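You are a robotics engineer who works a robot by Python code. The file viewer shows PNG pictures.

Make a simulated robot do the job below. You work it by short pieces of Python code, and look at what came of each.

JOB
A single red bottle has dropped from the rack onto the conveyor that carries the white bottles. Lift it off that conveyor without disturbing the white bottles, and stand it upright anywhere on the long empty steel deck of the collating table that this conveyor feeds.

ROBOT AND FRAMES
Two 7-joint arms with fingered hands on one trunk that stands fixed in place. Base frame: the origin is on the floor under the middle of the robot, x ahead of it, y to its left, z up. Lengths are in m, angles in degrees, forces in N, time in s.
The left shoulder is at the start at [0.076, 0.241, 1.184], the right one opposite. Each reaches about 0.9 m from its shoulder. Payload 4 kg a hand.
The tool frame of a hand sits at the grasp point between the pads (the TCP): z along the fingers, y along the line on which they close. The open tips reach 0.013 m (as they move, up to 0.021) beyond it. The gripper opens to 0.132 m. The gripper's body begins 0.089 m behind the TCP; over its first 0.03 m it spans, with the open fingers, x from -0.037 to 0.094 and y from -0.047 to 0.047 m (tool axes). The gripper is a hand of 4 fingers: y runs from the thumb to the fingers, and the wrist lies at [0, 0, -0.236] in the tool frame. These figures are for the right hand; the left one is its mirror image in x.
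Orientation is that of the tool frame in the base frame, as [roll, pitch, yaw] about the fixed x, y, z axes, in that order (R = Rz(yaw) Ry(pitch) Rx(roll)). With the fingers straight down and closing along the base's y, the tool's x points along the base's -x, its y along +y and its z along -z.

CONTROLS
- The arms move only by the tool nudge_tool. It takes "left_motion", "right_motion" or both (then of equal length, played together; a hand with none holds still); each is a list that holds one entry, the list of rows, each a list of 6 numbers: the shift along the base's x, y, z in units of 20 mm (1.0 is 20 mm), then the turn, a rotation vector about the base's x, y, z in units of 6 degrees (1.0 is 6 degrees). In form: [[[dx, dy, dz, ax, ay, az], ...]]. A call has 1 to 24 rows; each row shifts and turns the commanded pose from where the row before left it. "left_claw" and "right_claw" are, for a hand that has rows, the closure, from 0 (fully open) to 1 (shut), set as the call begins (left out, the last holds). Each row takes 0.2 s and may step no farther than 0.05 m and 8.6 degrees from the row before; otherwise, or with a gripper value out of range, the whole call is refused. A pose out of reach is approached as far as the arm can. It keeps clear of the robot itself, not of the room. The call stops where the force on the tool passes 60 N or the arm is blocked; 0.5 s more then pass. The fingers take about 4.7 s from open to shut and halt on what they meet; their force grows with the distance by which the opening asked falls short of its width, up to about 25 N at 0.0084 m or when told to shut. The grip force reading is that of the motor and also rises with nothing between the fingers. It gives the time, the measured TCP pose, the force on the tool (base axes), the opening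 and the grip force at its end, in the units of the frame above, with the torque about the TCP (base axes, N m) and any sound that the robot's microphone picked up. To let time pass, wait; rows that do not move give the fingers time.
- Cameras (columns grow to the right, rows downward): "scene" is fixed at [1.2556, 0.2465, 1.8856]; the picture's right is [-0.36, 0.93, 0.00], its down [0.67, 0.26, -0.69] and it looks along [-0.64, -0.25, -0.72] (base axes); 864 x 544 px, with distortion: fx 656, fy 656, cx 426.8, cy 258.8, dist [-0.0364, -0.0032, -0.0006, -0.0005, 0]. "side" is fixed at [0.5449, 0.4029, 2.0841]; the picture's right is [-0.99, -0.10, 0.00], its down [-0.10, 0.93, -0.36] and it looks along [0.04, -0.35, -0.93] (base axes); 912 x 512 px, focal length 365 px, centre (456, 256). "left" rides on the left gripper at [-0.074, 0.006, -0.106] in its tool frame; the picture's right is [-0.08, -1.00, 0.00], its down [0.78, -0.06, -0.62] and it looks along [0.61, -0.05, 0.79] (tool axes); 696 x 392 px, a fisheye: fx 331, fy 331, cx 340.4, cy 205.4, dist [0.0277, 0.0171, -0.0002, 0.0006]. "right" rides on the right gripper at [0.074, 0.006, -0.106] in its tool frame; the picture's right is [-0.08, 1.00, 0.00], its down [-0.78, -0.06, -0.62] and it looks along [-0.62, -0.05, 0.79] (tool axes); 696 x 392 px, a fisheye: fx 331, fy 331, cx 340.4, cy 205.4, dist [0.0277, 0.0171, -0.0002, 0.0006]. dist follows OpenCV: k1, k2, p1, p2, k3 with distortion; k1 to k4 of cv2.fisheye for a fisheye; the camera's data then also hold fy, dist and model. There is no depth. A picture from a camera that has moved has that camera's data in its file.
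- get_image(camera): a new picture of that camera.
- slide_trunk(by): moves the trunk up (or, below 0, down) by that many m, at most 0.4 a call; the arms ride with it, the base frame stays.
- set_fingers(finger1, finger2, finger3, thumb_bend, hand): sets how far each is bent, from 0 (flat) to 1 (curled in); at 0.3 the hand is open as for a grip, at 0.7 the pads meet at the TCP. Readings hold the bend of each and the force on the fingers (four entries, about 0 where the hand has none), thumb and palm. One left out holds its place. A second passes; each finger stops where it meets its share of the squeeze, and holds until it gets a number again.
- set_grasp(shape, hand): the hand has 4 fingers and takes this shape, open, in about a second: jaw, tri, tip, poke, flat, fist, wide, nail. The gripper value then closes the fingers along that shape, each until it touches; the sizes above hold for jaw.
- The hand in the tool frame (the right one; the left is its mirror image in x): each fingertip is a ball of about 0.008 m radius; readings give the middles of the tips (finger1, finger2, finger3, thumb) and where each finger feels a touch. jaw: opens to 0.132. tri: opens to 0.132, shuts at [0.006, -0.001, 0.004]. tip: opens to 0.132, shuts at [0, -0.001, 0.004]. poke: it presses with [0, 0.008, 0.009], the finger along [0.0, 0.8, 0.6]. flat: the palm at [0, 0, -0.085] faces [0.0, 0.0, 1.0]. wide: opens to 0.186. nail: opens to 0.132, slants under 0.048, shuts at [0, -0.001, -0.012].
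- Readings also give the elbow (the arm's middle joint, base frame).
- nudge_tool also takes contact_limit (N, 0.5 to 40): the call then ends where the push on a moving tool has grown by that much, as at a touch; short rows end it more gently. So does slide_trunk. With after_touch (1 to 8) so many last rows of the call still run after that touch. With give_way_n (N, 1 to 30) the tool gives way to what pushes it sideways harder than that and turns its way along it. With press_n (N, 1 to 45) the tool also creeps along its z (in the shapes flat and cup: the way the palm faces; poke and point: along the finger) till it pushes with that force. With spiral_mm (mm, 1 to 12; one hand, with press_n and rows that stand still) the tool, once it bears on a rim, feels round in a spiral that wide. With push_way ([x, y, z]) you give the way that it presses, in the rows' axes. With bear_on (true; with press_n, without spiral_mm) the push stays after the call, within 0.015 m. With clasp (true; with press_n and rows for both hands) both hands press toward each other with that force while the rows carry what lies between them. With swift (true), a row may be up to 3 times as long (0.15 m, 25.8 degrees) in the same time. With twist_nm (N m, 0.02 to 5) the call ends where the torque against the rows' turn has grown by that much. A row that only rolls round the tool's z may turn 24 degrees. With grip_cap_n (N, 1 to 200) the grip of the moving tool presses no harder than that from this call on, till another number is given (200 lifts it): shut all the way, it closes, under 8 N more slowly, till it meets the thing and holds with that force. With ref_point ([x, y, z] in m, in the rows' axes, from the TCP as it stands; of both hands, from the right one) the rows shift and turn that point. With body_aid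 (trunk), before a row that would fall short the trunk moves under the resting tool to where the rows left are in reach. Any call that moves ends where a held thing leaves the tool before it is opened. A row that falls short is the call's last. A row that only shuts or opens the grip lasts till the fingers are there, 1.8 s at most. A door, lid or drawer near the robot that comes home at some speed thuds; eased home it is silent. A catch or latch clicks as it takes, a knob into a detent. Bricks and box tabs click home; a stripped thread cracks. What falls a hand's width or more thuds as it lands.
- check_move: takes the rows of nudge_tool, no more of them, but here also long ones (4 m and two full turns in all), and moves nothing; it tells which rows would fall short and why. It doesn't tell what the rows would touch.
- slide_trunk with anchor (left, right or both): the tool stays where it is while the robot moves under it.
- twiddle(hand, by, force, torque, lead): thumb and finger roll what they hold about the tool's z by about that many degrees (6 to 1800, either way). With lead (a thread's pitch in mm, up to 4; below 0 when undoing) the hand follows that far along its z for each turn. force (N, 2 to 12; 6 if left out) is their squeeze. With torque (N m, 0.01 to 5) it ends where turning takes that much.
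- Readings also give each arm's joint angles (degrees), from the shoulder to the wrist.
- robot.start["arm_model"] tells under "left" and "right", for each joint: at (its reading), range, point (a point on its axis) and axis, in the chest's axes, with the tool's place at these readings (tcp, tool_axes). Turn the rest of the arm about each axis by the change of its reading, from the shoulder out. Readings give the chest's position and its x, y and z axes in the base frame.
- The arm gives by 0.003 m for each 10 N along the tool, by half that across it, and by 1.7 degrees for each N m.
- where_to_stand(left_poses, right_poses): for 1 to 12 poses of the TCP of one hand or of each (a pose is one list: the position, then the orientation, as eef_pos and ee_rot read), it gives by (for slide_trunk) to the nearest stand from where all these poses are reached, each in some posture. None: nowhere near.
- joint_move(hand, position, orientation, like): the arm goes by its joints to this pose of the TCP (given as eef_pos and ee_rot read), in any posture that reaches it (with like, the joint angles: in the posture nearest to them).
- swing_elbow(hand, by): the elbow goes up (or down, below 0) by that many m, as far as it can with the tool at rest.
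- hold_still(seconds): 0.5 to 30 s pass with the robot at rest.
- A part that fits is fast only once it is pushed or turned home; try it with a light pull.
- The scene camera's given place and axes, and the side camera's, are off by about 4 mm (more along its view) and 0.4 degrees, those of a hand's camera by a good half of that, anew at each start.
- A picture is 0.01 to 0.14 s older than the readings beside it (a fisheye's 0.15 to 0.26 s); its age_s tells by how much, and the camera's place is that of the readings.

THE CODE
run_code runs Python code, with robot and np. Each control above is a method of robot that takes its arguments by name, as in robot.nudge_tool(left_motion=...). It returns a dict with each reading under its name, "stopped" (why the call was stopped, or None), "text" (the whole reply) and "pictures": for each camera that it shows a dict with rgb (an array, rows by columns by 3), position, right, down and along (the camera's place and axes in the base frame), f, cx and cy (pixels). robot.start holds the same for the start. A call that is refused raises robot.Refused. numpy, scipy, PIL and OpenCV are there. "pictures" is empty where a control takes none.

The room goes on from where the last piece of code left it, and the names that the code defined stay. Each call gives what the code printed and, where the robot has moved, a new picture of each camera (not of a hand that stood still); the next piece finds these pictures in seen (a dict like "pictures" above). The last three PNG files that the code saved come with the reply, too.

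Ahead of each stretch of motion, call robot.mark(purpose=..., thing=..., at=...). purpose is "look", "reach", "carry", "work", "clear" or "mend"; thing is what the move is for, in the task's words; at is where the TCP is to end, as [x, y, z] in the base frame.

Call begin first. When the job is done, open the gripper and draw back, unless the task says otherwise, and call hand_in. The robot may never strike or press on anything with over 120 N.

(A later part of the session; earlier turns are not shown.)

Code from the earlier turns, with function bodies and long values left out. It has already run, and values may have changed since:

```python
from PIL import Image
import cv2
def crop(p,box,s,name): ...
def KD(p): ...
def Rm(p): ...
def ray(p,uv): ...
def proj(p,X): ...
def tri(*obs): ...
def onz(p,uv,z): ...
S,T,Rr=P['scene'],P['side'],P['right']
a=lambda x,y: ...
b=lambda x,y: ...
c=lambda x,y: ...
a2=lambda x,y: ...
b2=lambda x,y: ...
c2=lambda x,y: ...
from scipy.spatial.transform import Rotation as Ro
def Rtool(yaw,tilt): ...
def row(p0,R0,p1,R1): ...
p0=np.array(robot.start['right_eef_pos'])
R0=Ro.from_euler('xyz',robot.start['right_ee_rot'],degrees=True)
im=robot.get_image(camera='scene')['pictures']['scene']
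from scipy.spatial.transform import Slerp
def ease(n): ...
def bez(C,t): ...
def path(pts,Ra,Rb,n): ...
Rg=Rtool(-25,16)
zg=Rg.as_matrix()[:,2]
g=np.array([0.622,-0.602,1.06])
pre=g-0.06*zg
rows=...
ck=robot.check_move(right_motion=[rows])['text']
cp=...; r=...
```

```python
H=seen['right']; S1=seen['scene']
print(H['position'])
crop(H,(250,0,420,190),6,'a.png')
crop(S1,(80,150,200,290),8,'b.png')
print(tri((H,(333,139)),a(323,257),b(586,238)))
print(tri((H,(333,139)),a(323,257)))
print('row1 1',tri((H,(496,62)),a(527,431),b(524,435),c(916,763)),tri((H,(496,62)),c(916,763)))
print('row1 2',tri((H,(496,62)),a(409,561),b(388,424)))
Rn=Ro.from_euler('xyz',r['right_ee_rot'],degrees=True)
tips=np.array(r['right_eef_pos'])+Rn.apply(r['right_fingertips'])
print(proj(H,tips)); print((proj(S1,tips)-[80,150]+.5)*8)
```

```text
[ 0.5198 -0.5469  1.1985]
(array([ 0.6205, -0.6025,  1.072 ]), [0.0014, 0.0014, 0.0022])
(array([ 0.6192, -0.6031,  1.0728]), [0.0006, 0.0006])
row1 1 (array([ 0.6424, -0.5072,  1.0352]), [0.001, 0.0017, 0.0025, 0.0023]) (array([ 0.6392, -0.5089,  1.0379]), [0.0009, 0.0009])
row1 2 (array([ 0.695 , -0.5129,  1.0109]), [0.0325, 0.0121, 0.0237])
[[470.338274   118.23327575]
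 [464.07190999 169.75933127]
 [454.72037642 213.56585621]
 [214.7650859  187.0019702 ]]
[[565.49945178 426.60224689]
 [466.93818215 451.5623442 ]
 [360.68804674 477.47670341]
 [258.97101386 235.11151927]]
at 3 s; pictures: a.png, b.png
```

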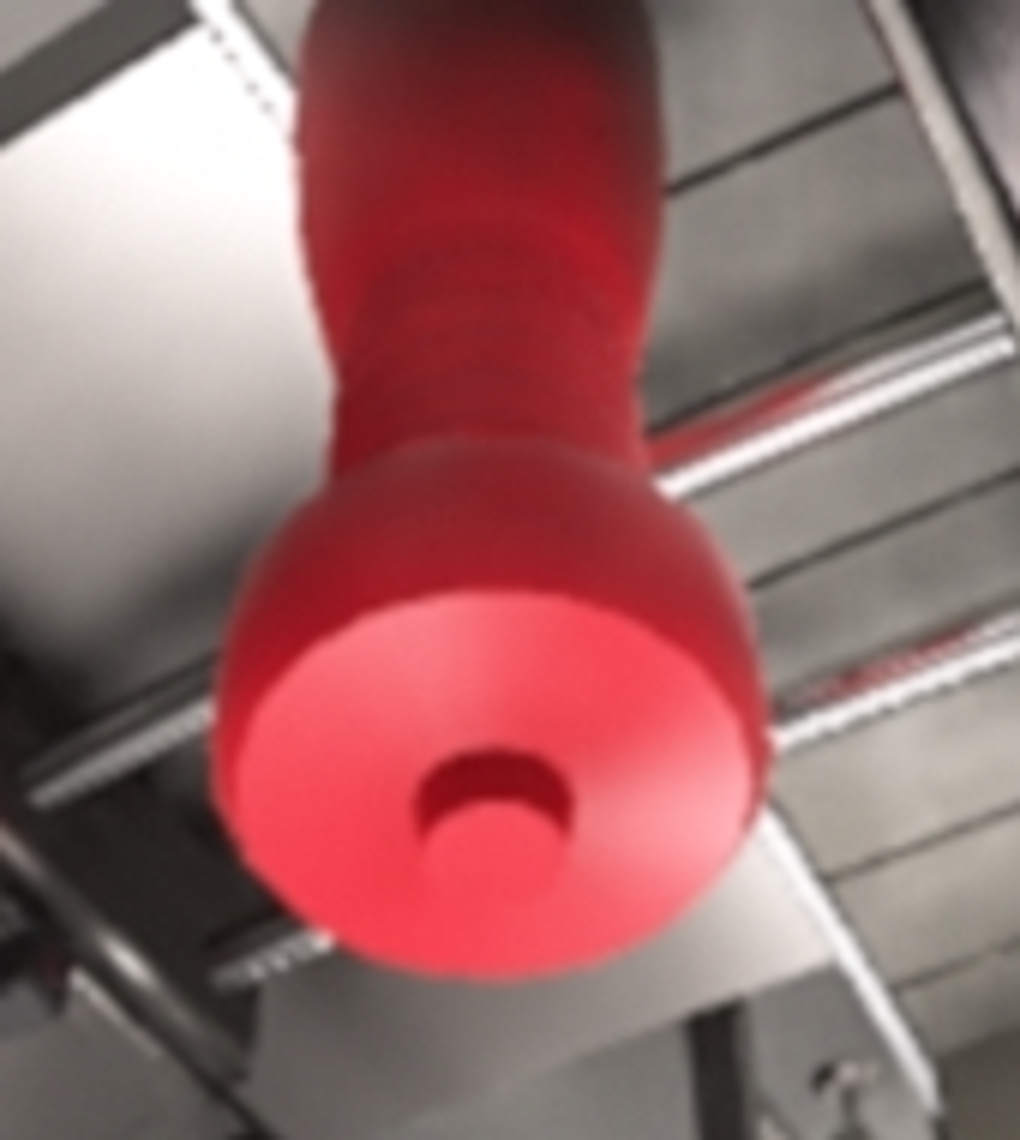

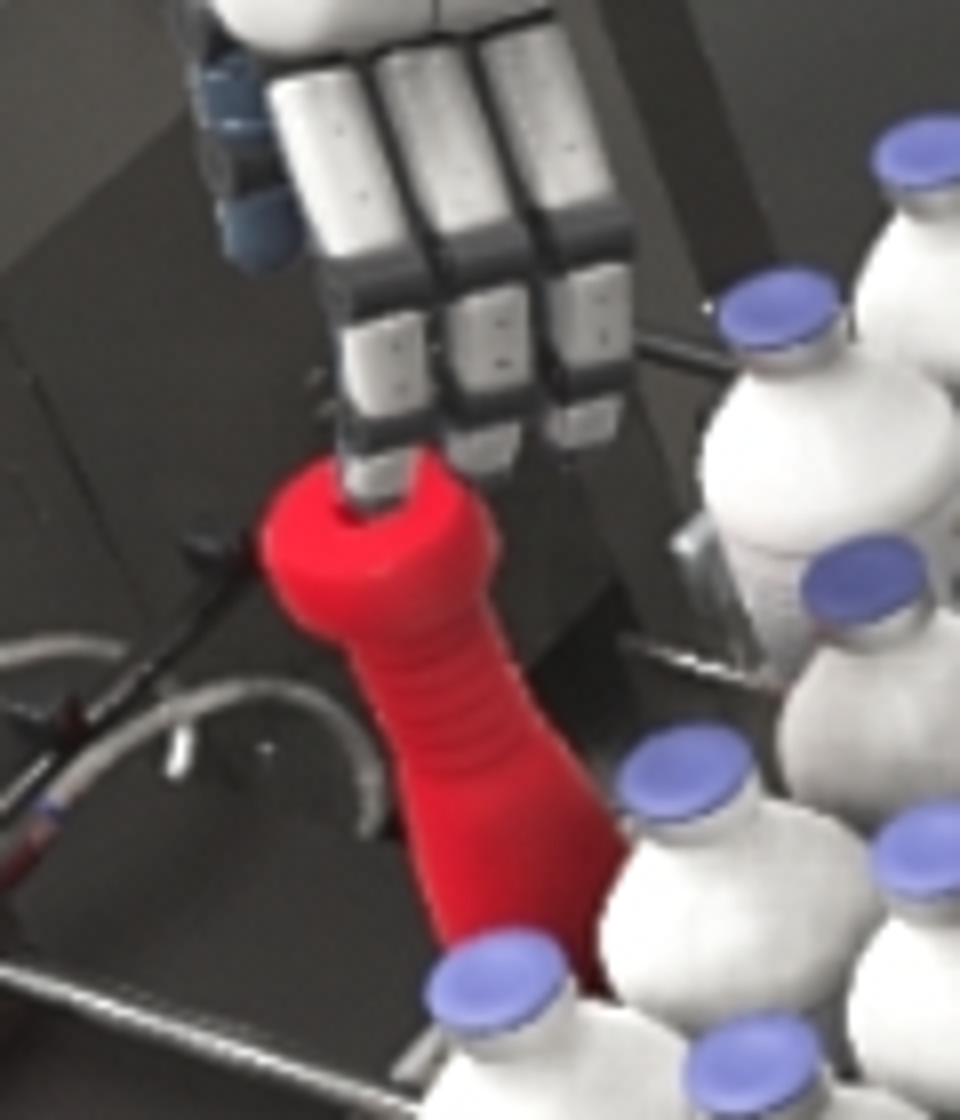

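```python
from scipy.optimize import least_squares
h=lambda x,y:(H,(250+(x+.5)/6-.5,(y+.5)/6-.5))
print(tri(h(497,852),a(323,257)))
ax=np.array([0.620,-0.6035])
def at_axis(q,rad):
    o,d=ray(*q); 
    A=d[:2]@d[:2];B=2*d[:2]@(o[:2]-ax);C=(o[:2]-ax)@(o[:2]-ax)-rad**2
    t=(-B-np.sqrt(max(B*B-4*A*C,0)))/2/A; return (o+t*d).round(4)
for z in (1.063,1.066,1.069):
    pts=np.array([onz(*h(*q),z) for q in [(490,590),(235,800),(755,780),(497,982),(300,670),(680,655)]])
    f=least_squares(lambda v:np.linalg.norm(pts[:,:2]-v[:2],axis=1)-v[2],[.62,-.6,.02]);print(z,f.x.round(4),f.fun.round(4))
for rad in (.016,.018,.02): print('lower rim',rad,at_axis(h(487,432),rad))
def tang(q):
    o,d=ray(*q);t=-(d[:2]@(o[:2]-ax))/(d[:2]@d[:2]);X=o+t*d;return round(X[2],4),round(np.linalg.norm(X[:2]-ax),4)
for l_,r_ in [((212,750),(770,740)),((235,620),(745,610)),((280,530),(700,520)),((333,400),(640,390)),((298,160),(665,150))]: print(tang(h(*l_)),tang(h(*r_)))
```

```text
(array([ 0.6196, -0.6033,  1.0735]), [0.0012, 0.0012])
1.063 [ 0.624  -0.6065  0.0234] [ 0.0005  0.0002  0.     -0.     -0.0005 -0.0002]
1.066 [ 0.6216 -0.6052  0.0229] [ 0.0004  0.0002  0.0001 -0.     -0.0004 -0.0002]
1.069 [ 0.6193 -0.6039  0.0223] [ 0.0005  0.0002  0.0001 -0.     -0.0004 -0.0003]
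lower rim 0.016 [ 0.6056 -0.5965  1.0326]
lower rim 0.018 [ 0.6039 -0.5955  1.036 ]
lower rim 0.02 [ 0.6021 -0.5945  1.0393]
(np.float64(1.0668), np.float64(0.0255)) (np.float64(1.0657), np.float64(0.0236))
(np.float64(1.0477), np.float64(0.0252)) (np.float64(1.0464), np.float64(0.0233))
(np.float64(1.031), np.float64(0.0221)) (np.float64(1.0294), np.float64(0.0203))
(np.float64(1.003), np.float64(0.0183)) (np.float64(1.0006), np.float64(0.016))
(np.float64(0.9425), np.float64(0.0268)) (np.float64(0.9376), np.float64(0.0235))
at 3 s; pictures: none, as the robot has not moved
```

```python
g=np.array([0.620,-0.604,1.052])-Rg.apply([0,-0.001,0.0045])
robot.mark(purpose='reach',thing='red bottle',at=[float(v) for v in g])
r=robot.nudge_tool(right_motion=[path([cp,g],Rg,Rg,6)]); cp=g.copy()
def show(r):
    print('\n'.join(l for l in r['text'].split('\n') if not l.startswith('left_') and not l.startswith('chest')))
show(r)
if r['stopped'] is None and np.linalg.norm(r['right_force'])<3:
    r=robot.nudge_tool(right_motion=[[[0]*6]*3],right_claw=1.0,grip_cap_n=15); show(r)
```

```text
time: 5.0
right_eef_pos: [0.6189, -0.6035, 1.0556]
right_ee_rot: [179.8, 15.9, 155.1]
right_force: [-0.4, 0.8, -0.2]
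right_ft_torque: [-0.06, 0.01, 0.01]
right_grip_width: 0.084
right_grasp_force: 0.1
right_shape: jaw
right_bend: [0.44, 0.44, 0.44, 0.45]
right_finger forces: [0.1, 0.0, 0.0, 0.1, 0.1, 0.0]
right_fingertips: [[0.023, 0.0513, 0.0046], [0.0, 0.0516, 0.0045], [-0.0237, 0.0508, 0.0049], [0.0, -0.053, 0.0038]]
right_joint angles: [114.5, 5.2, -78.0, 62.1, -102.2, 75.2, 48.5]
right_elbow: [0.4007, -0.299, 1.286]
right joints allow a turn about the tool's z of: [120.0, -240.0]
trunk travel left (down, up): [-0.198, 0.153]
time: 8.4
right_eef_pos: [0.6189, -0.6037, 1.0556]
right_ee_rot: [179.8, 15.9, 155.1]
right_force: [0.3, 0.6, -0.6]
right_mean force: [-0.06, 0.02, 0.03]
right_ft_torque: [0.03, -0.04, -0.02]
right_grip_width: 0.0368
right_grasp_force: 10.2
right_shape: jaw
right_bend: [0.65, 0.58, 0.63, 0.55]
right_finger forces: [3.0, 3.3, 4.3, 0.0, 9.7, 0.0]
right_fingertips: [[0.0231, 0.0159, 0.0045], [-0.0003, 0.0272, 0.0044], [-0.0232, 0.0196, 0.0047], [-0.0004, -0.0329, 0.0038]]
right_touch: [[0.0177, 0.0131, 0.0031], [-0.0001, 0.0208, 0.0052], [-0.0185, 0.015, 0.0031], [0.0004, -0.0261, 0.0025]]
right_joint angles: [114.5, 5.2, -78.1, 62.2, -102.2, 75.2, 48.5]
right_elbow: [0.4007, -0.299, 1.286]
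right joints allow a turn about the tool's z of: [120.0, -240.0]
trunk travel left (down, up): [-0.198, 0.153]
at 8 s; pictures: scene, right, side
```

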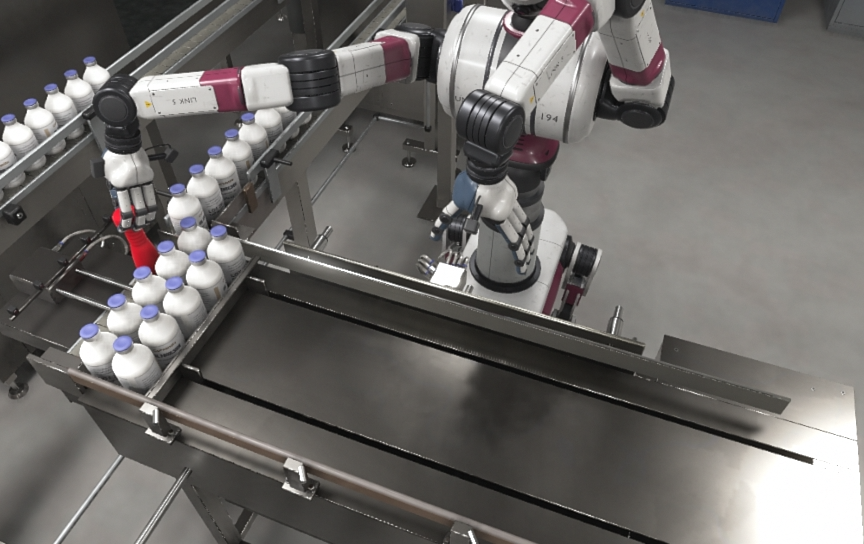

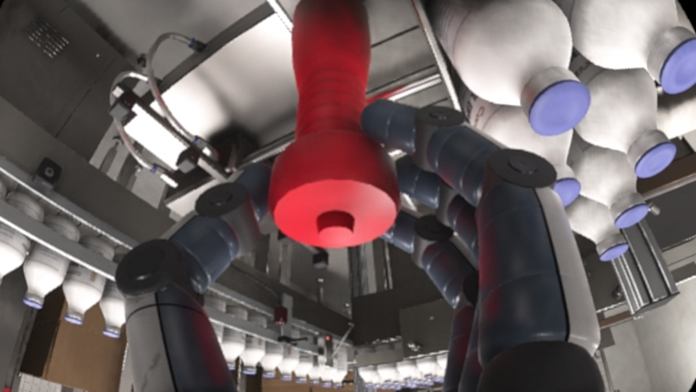

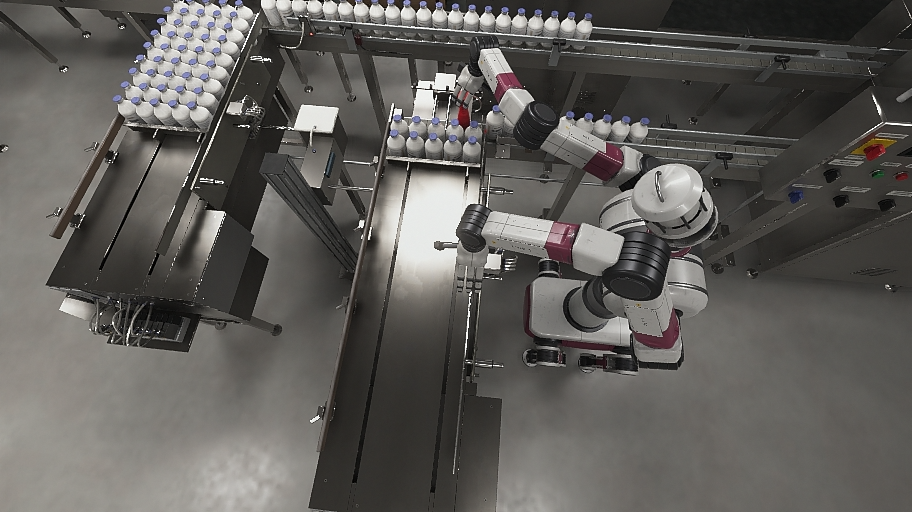

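```python
Hg=seen['right']
up=cp+[0,0,0.172]
rows=path([cp,up],Rg,Rg,12)
ck=robot.check_move(right_motion=[rows])['text'];print(ck)
if 'every row' in ck:
    robot.mark(purpose='carry',thing='red bottle',at=[0.69,-0.24,1.056])
    r=robot.nudge_tool(right_motion=[rows]); cp=up.copy(); show(r)
```

```text
every row is in reach
right fingertips at the last pose, as now bent (base frame): [[0.607, -0.579, 1.217], [0.632, -0.579, 1.223], [0.649, -0.595, 1.229], [0.606, -0.633, 1.225]]
time: 11.2
right_eef_pos: [0.619, -0.6026, 1.2286]
right_ee_rot: [179.7, 15.9, 155.0]
right_force: [-0.6, 0.7, -0.3]
right_ft_torque: [0.01, 0.0, 0.07]
right_grip_width: 0.0369
right_grasp_force: 10.5
right_shape: jaw
right_bend: [0.65, 0.59, 0.64, 0.55]
right_finger forces: [3.1, 4.1, 4.2, 0.1, 10.0, 0.0]
right_fingertips: [[0.0231, 0.0159, 0.0045], [-0.0003, 0.0272, 0.0044], [-0.0232, 0.0196, 0.0047], [-0.0004, -0.0329, 0.0038]]
right_touch: [[0.0186, 0.0122, 0.0007], [0.0003, 0.0213, 0.0053], [-0.0176, 0.0147, 0.0036], [0.0009, -0.0261, 0.0031]]
right_joint angles: [126.4, 14.3, -86.2, 35.1, -109.5, 93.2, 63.7]
right_elbow: [0.3561, -0.3539, 1.3478]
right joints allow a turn about the tool's z of: [110.0, -240.0]
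trunk travel left (down, up): [-0.198, 0.153]
at 11 s; pictures: scene, right, side
```

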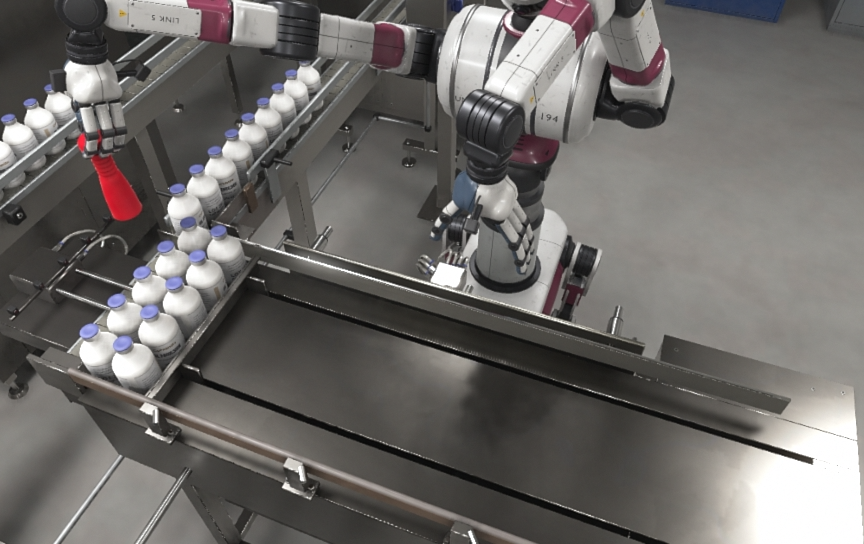

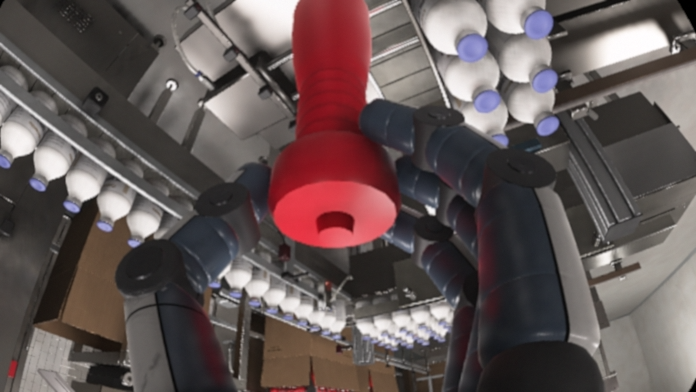

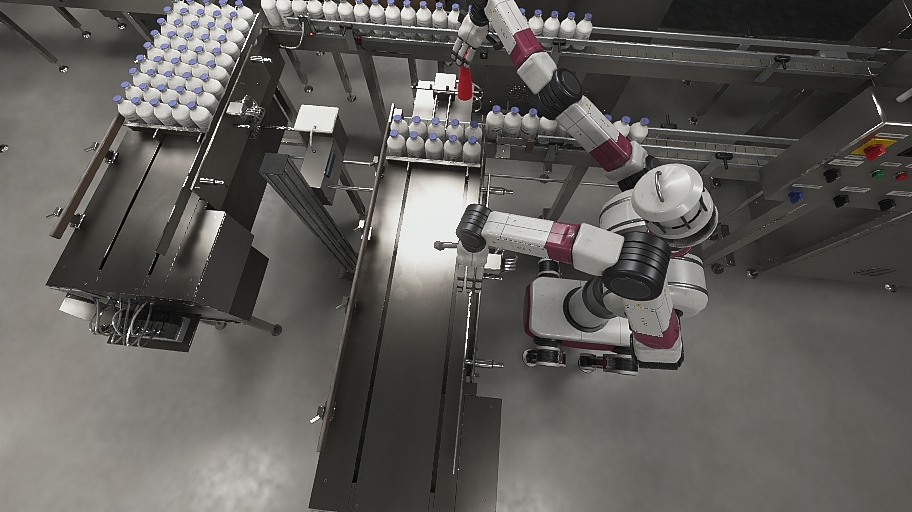

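```python
S2,T2,H2=seen['scene'],seen['side'],seen['right']
def overlay(p,box,s,circles,name):
    im=np.array(Image.fromarray(p['rgb']).crop(box).resize(((box[2]-box[0])*s,(box[3]-box[1])*s),Image.BICUBIC))
    th=np.linspace(0,2*np.pi,60)
    for cx,cy,cz,rad in circles:
        u=(proj(p,np.c_[cx+rad*np.cos(th),cy+rad*np.sin(th),cz+0*th])-box[:2]+.5)*s
        cv2.polylines(im,[u.astype(np.int32)],True,(0,255,0),1)
    Image.fromarray(im).save(name)
C=[(0.621,-0.600,0.908+.173,0.025),(0.621,-0.600,1.0+.173,0.015),(0.621,-0.600,1.06+.173,0.024)]
overlay(S2,(60,115,170,235),8,C,'a.png');overlay(T2,(440,40,495,110),12,C,'b.png')
def lean(p,rowsY):
    im=p['rgb'].astype(int); m=(im[...,0]>60)&(im[...,0]>1.8*im[...,1])&(im[...,0]>1.8*im[...,2])
    n,l,st,_=cv2.connectedComponentsWithStats(m.astype(np.uint8));k=l[60,332]
    D=[]
    for y in rowsY:
        xs=np.where(l[y]==k)[0]; d=ray(p,(xs.min(),y))[1]+ray(p,(xs.max(),y))[1];D.append(d/np.linalg.norm(d))
    nrm=np.linalg.svd(np.array(D))[2][-1]; return nrm.round(4),np.degrees(np.arcsin(nrm[2])).round(2)
print(lean(H,[20,30,40,50,65,100,110,120]))
print(lean(Hg,[30,40,50,60,80,90,190,200]))
print(lean(H2,[30,40,50,60,80,90,190,200]))
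```

```text
(array([-0.4926, -0.8703,  0.0016]), np.float64(0.09))
(array([-0.4897, -0.8719, -0.0011]), np.float64(-0.06))
(array([ 0.4949,  0.8689, -0.0061]), np.float64(-0.35))
at 11 s; pictures: a.png, b.png
```

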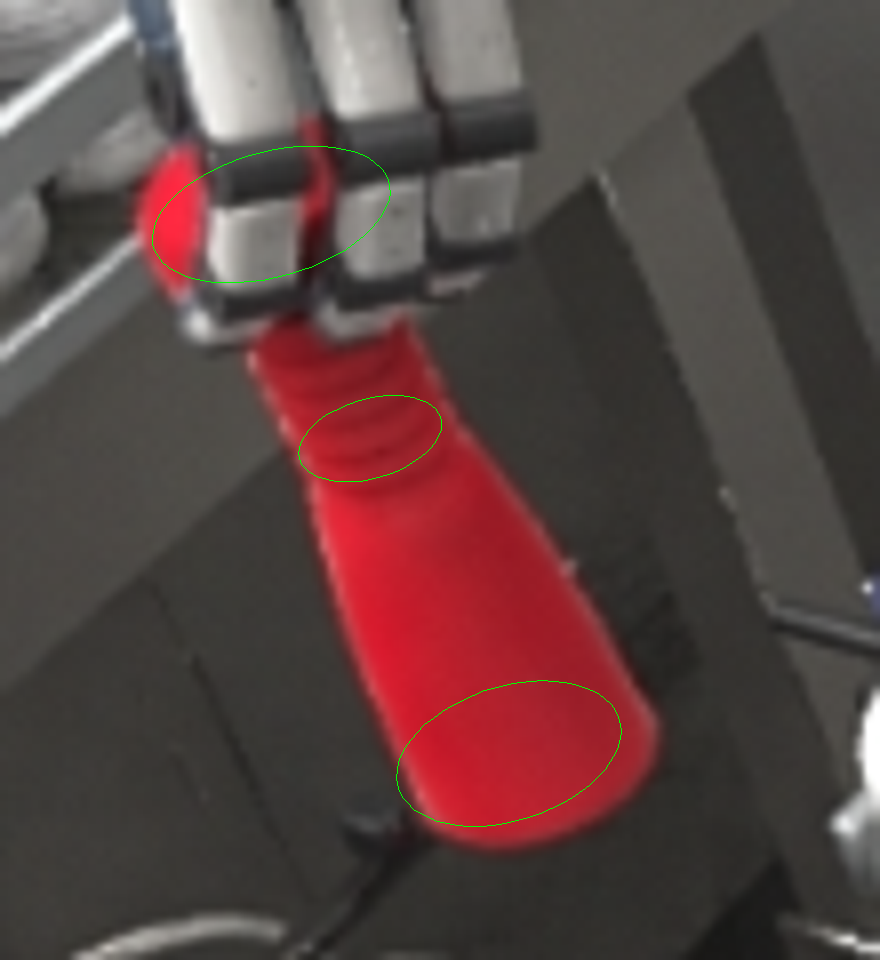

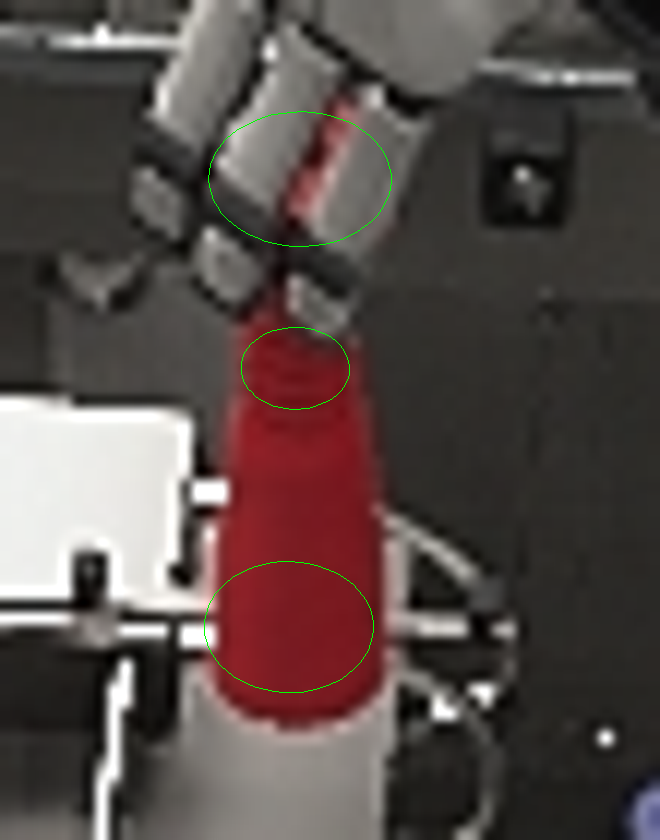

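```python
Rp=Rtool(-5,16)
tgt=np.array([0.692,-0.225,1.076])
mid=np.array([0.662,-0.38,cp[2]])
pts=[cp]+[bez([mid,[tgt[0],tgt[1],cp[2]],tgt],t) for t in np.linspace(0,1,40)]
rows=path(pts,Rg,Rp,22)
ck=robot.check_move(right_motion=[rows])['text'];print(ck, np.linalg.norm(np.array(rows)[:,:3],axis=1).max()*.02)
if 'every row' in ck:
    robot.mark(purpose='carry',thing='red bottle',at=[0.692,-0.225,1.056])
    r=robot.nudge_tool(right_motion=[rows]); cp=tgt.copy(); cR=Rp; show(r)
```

```text
every row is in reach
right fingertips at the last pose, as now bent (base frame): [[0.673, -0.207, 1.064], [0.696, -0.198, 1.071], [0.717, -0.208, 1.077], [0.69, -0.258, 1.072]] 0.034038196709577244
time: 16.9
right_eef_pos: [0.6922, -0.2262, 1.0742]
right_ee_rot: [179.9, 15.8, 175.1]
right_force: [-0.4, 0.6, 0.2]
right_ft_torque: [0.0, 0.0, 0.05]
right_grip_width: 0.0204
right_grasp_force: 10.3
right_shape: jaw
right_bend: [0.72, 0.62, 0.69, 0.61]
right_finger forces: [0.1, 4.5, 4.1, 0.0, 7.4, 0.0]
right_fingertips: [[0.0231, 0.0034, 0.0029], [-0.0005, 0.021, 0.005], [-0.0226, 0.0103, 0.0053], [-0.0002, -0.0219, 0.0031]]
right_touch: [-, [-0.0021, 0.0147, 0.0046], [-0.0178, 0.0074, 0.0032], [-0.0024, -0.0155, 0.0019]]
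right_joint angles: [140.6, -16.2, -20.2, 73.7, -148.5, 52.0, 77.9]
right_elbow: [0.3316, -0.1544, 1.3984]
right joints allow a turn about the tool's z of: [0.0, -260.0]
trunk travel left (down, up): [-0.198, 0.153]
at 17 s; pictures: scene, right, side
```

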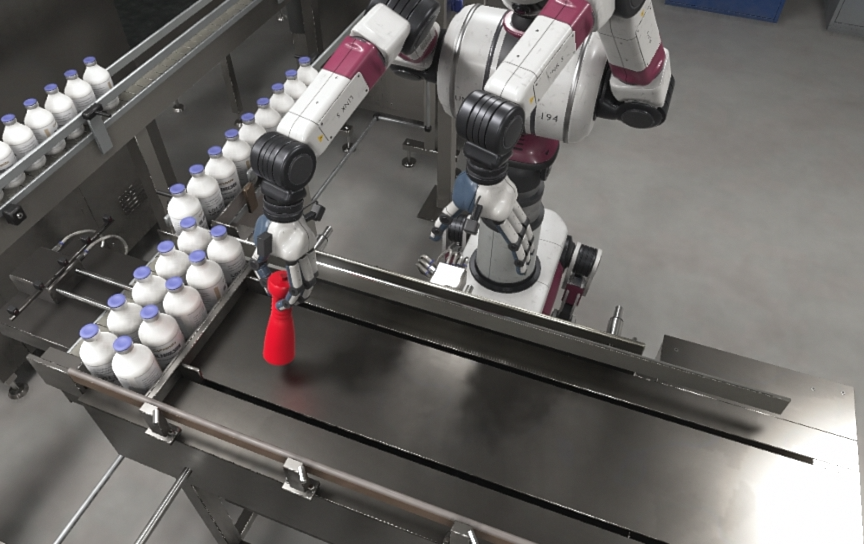

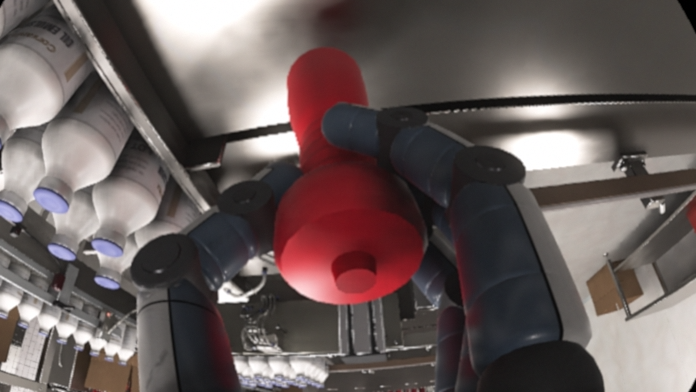

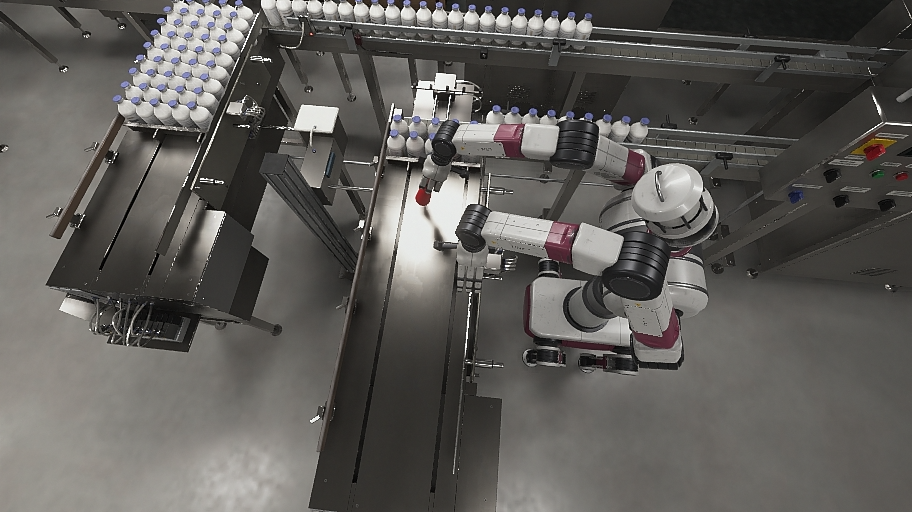

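```python
S3,T3,H3=seen['scene'],seen['side'],seen['right']
crop(S3,(230,240,340,400),7,'a.png');crop(T3,(400,165,460,230),14,'b.png');crop(H3,(250,30,460,320),4,'c.png')
```

```text
at 17 s; pictures: a.png, b.png, c.png
```

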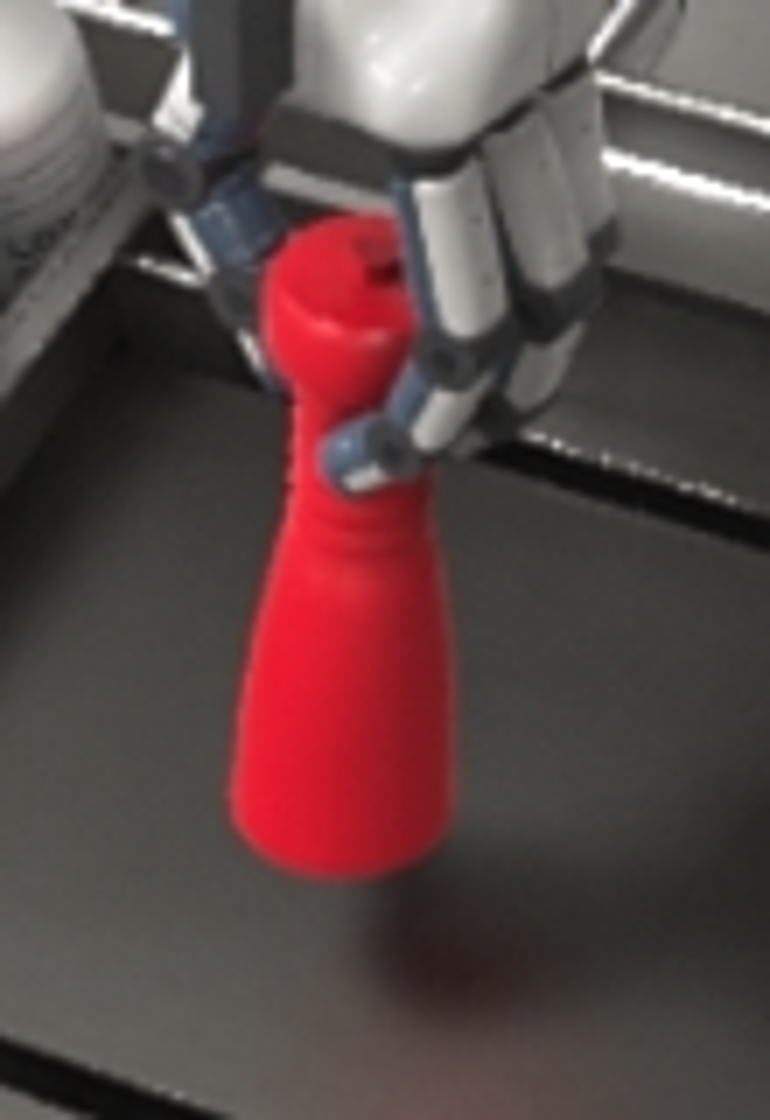

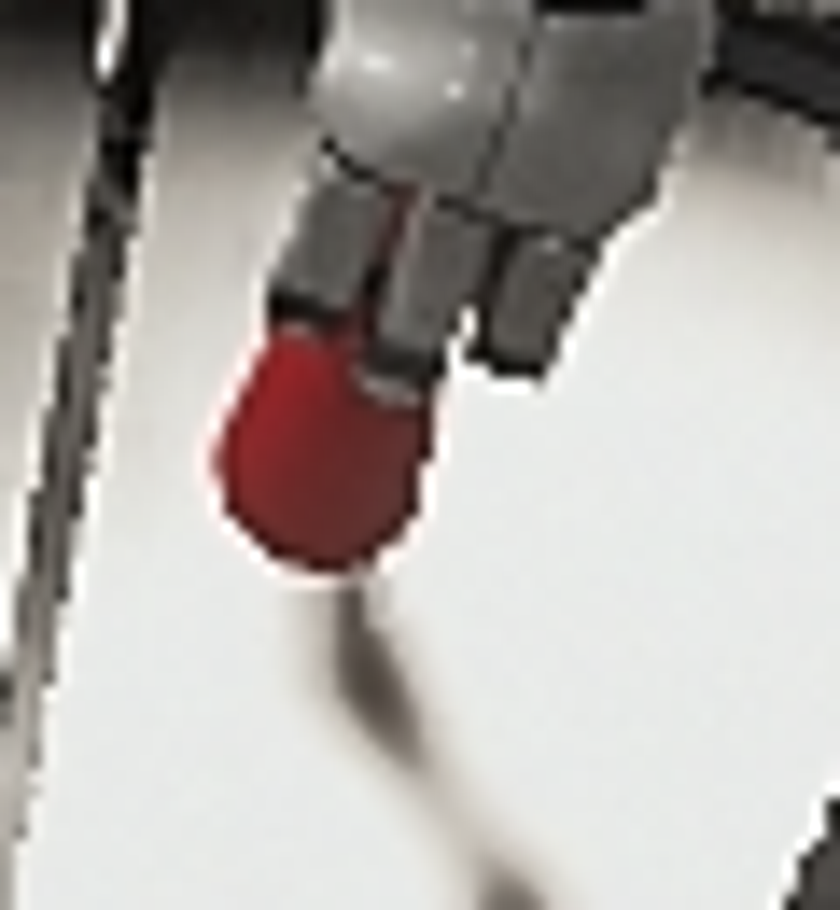

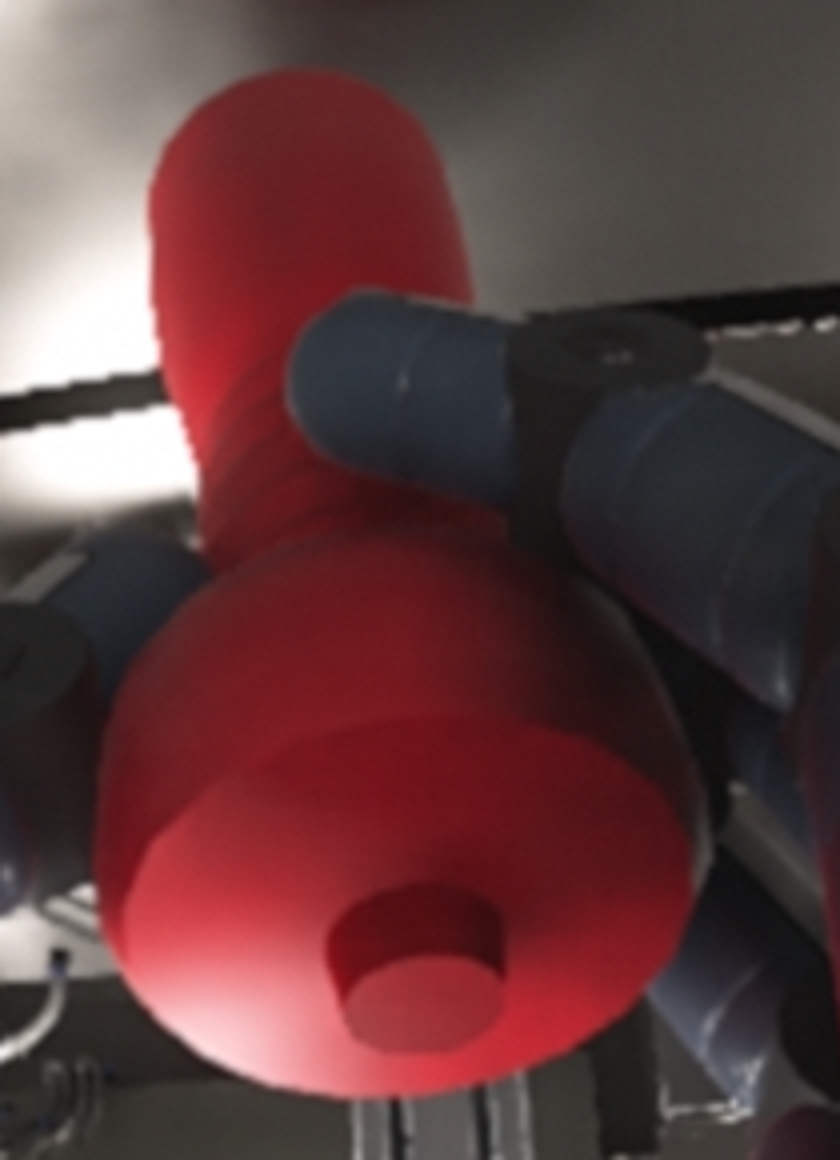

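```python
s3=lambda x,y:(S3,(230+(x+.5)/7-.5,240+(y+.5)/7-.5))
t3=lambda x,y:(T3,(400+(x+.5)/14-.5,165+(y+.5)/14-.5))
h3=lambda x,y:(H3,(250+(x+.5)/4-.5,30+(y+.5)/4-.5))
tip,e=tri(s3(383,252),h3(424,1003));print(tip,e)
rim=[s3(232,810),s3(255,850),s3(300,876),s3(345,881),s3(400,869),s3(438,840),s3(454,800),
     h3(300,68),h3(230,87),h3(175,135),h3(370,85),h3(420,125),t3(222,500),t3(265,555),t3(325,575),t3(385,550),t3(420,500)]
def res(v):
    n=tip-v[:3];n/=np.linalg.norm(n);o_=[]
    for q in rim:
        o,d=ray(*q);X=o+d*((v[:3]-o)@n)/(d@n);o_.append(np.linalg.norm(X-v[:3])-v[3])
    return o_
f=least_squares(res,[.73,-.23,.95,.027]);base=f.x[:3]
n=tip-base;L=np.linalg.norm(n);n/=L
print(f.x.round(4),f.fun.round(4),L,n,np.degrees(np.arccos(n[2])))
print('axis in tool',Ro.from_euler('xyz',r['right_ee_rot'],degrees=True).inv().apply(n))
q=robot.get_image(camera='right');show(q)
print(np.abs(cv2.blur(q['pictures']['right']['rgb'],(5,5)).astype(int)-cv2.blur(H3['rgb'],(5,5)))[40:310,270:430].max())
```

```text
[ 0.6857 -0.2179  1.117 ] [0.0017, 0.0017]
[ 0.7274 -0.2352  0.949   0.0281] [-0.0021 -0.0017 -0.0005 -0.0005 -0.0004 -0.0006  0.      0.0014  0.0023
  0.0028 -0.0005 -0.002   0.0021  0.0029  0.0023 -0.0017 -0.0039] 0.17393244469958993 [-0.23989688  0.09958107  0.96567753] 15.054867917674251
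axis in tool [-0.02476091  0.08046513 -0.99644983]
taken
23
at 17 s; pictures: none, as the robot has not moved
```

```python
def redmask(p):
    im=p['rgb'].astype(int); return (im[...,0]>60)&(im[...,0]>1.8*im[...,1])&(im[...,0]>1.8*im[...,2])
def blob(p,uv):
    n_,l,st,ce=cv2.connectedComponentsWithStats(redmask(p).astype(np.uint8));k=l[uv[1],uv[0]];return st[k],ce[k].round(1)
print(list(r['pictures'].keys()))
for p in [r['pictures'].get('right'),H3,q['pictures']['right'],robot.get_image(camera='right')['pictures']['right']]:
    if p: print(blob(p,(320,80)))
def righting(n):
    k=np.cross(n,[0,0,1]);return Ro.from_rotvec(k/np.linalg.norm(k)*np.arccos(n[2]))
dR=righting(n);Rn=dR*cR
tcp=np.array(r['right_eef_pos']);off=dR.apply(base-tcp);print(off,Rn.as_euler('xyz',degrees=True))
t2=np.array([0.688,-0.228,0.905-off[2]+0.014]);print(t2)
rows=path([cp,t2],cR,Rn,8)
print(robot.check_move(right_motion=[rows+[[0,0,-1.2,0,0,0],[0,0,6,0,0,0]]])['text'])
```

```text
[]
(array([  272,    47,   152,   259, 20529], dtype=int32), array([338. , 195.8]))
(array([  273,    47,   151,   259, 20786], dtype=int32), array([338.5, 195.7]))
(array([  273,    47,   151,   259, 20496], dtype=int32), array([337.9, 195.7]))
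[ 0.00405876  0.00391706 -0.13021559] [175.50772453   1.61066944 174.3065279 ]
[ 0.688      -0.228       1.04921559]
every row is in reach
right fingertips at the last pose, as now bent (base frame): [[0.665, -0.223, 1.141], [0.69, -0.207, 1.141], [0.712, -0.22, 1.141], [0.686, -0.25, 1.141]]
at 17 s; pictures: scene, side
```

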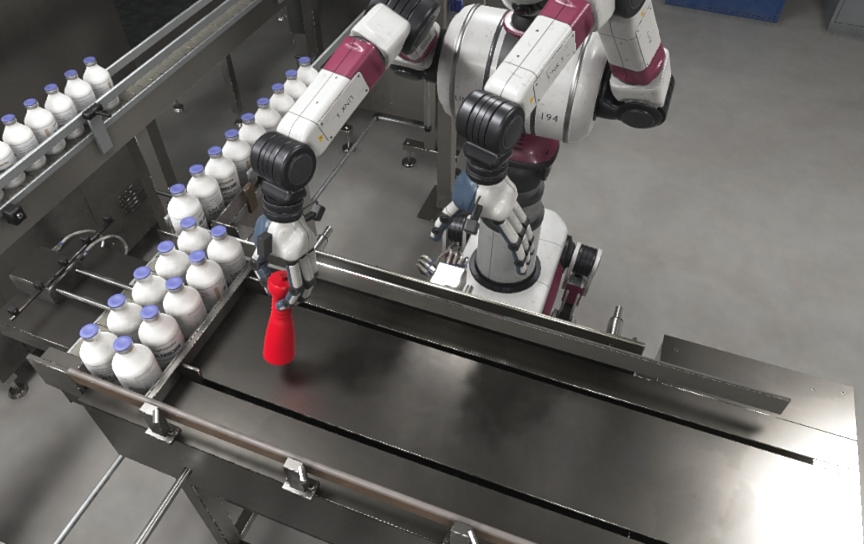

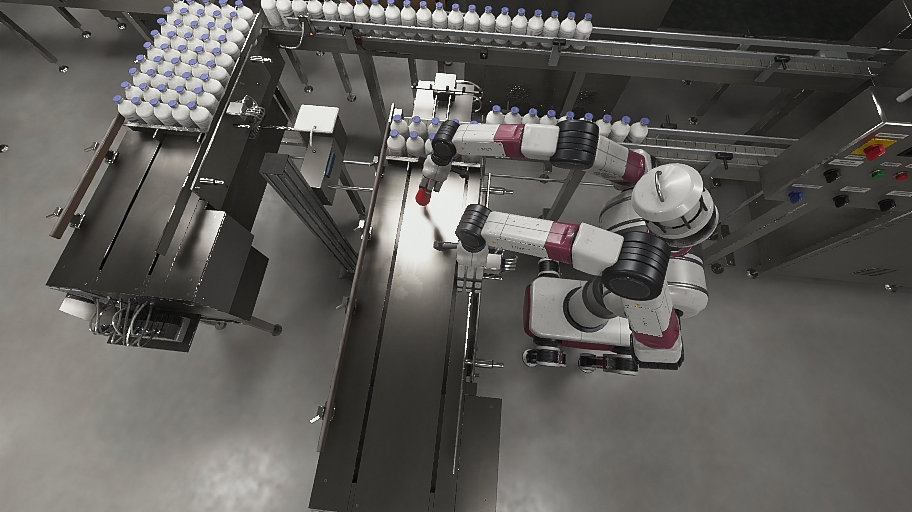

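```python
robot.mark(purpose='carry',thing='red bottle',at=[0.688,-0.228,1.035])
r=robot.nudge_tool(right_motion=[rows]); cp=t2.copy(); cR=Rn; show(r)
S4=robot.get_image(camera='scene')['pictures']['scene'];H4=robot.get_image(camera='right')['pictures']['right']
print(blob(H4,(320,80)))
crop(S4,(230,240,340,400),7,'a.png');crop(H4,(250,30,460,320),4,'c.png')
```

```text
time: 18.9
right_eef_pos: [0.6881, -0.2289, 1.0476]
right_ee_rot: [175.5, 1.8, 174.4]
right_force: [0.6, -0.6, -0.2]
right_ft_torque: [0.0, 0.0, -0.03]
right_grip_width: 0.0204
right_grasp_force: 10.5
right_shape: jaw
right_bend: [0.72, 0.62, 0.69, 0.61]
right_finger forces: [0.0, 4.2, 4.1, 0.1, 7.4, 0.0]
right_fingertips: [[0.0231, 0.0034, 0.0029], [-0.0005, 0.021, 0.005], [-0.0226, 0.0103, 0.0053], [-0.0002, -0.0219, 0.0031]]
right_touch: [-, [-0.0021, 0.0141, 0.0053], [-0.0181, 0.0073, 0.0034], [-0.0024, -0.0162, 0.0022]]
right_joint angles: [129.7, -11.3, -24.3, 56.3, -147.6, 72.1, 80.2]
right_elbow: [0.3712, -0.1889, 1.3511]
right joints allow a turn about the tool's z of: [80.0, -260.0]
trunk travel left (down, up): [-0.198, 0.153]
(array([  274,    47,   150,   259, 18645], dtype=int32), array([341.9, 189.1]))
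at 19 s; pictures: scene, right, side, a.png, c.png
```

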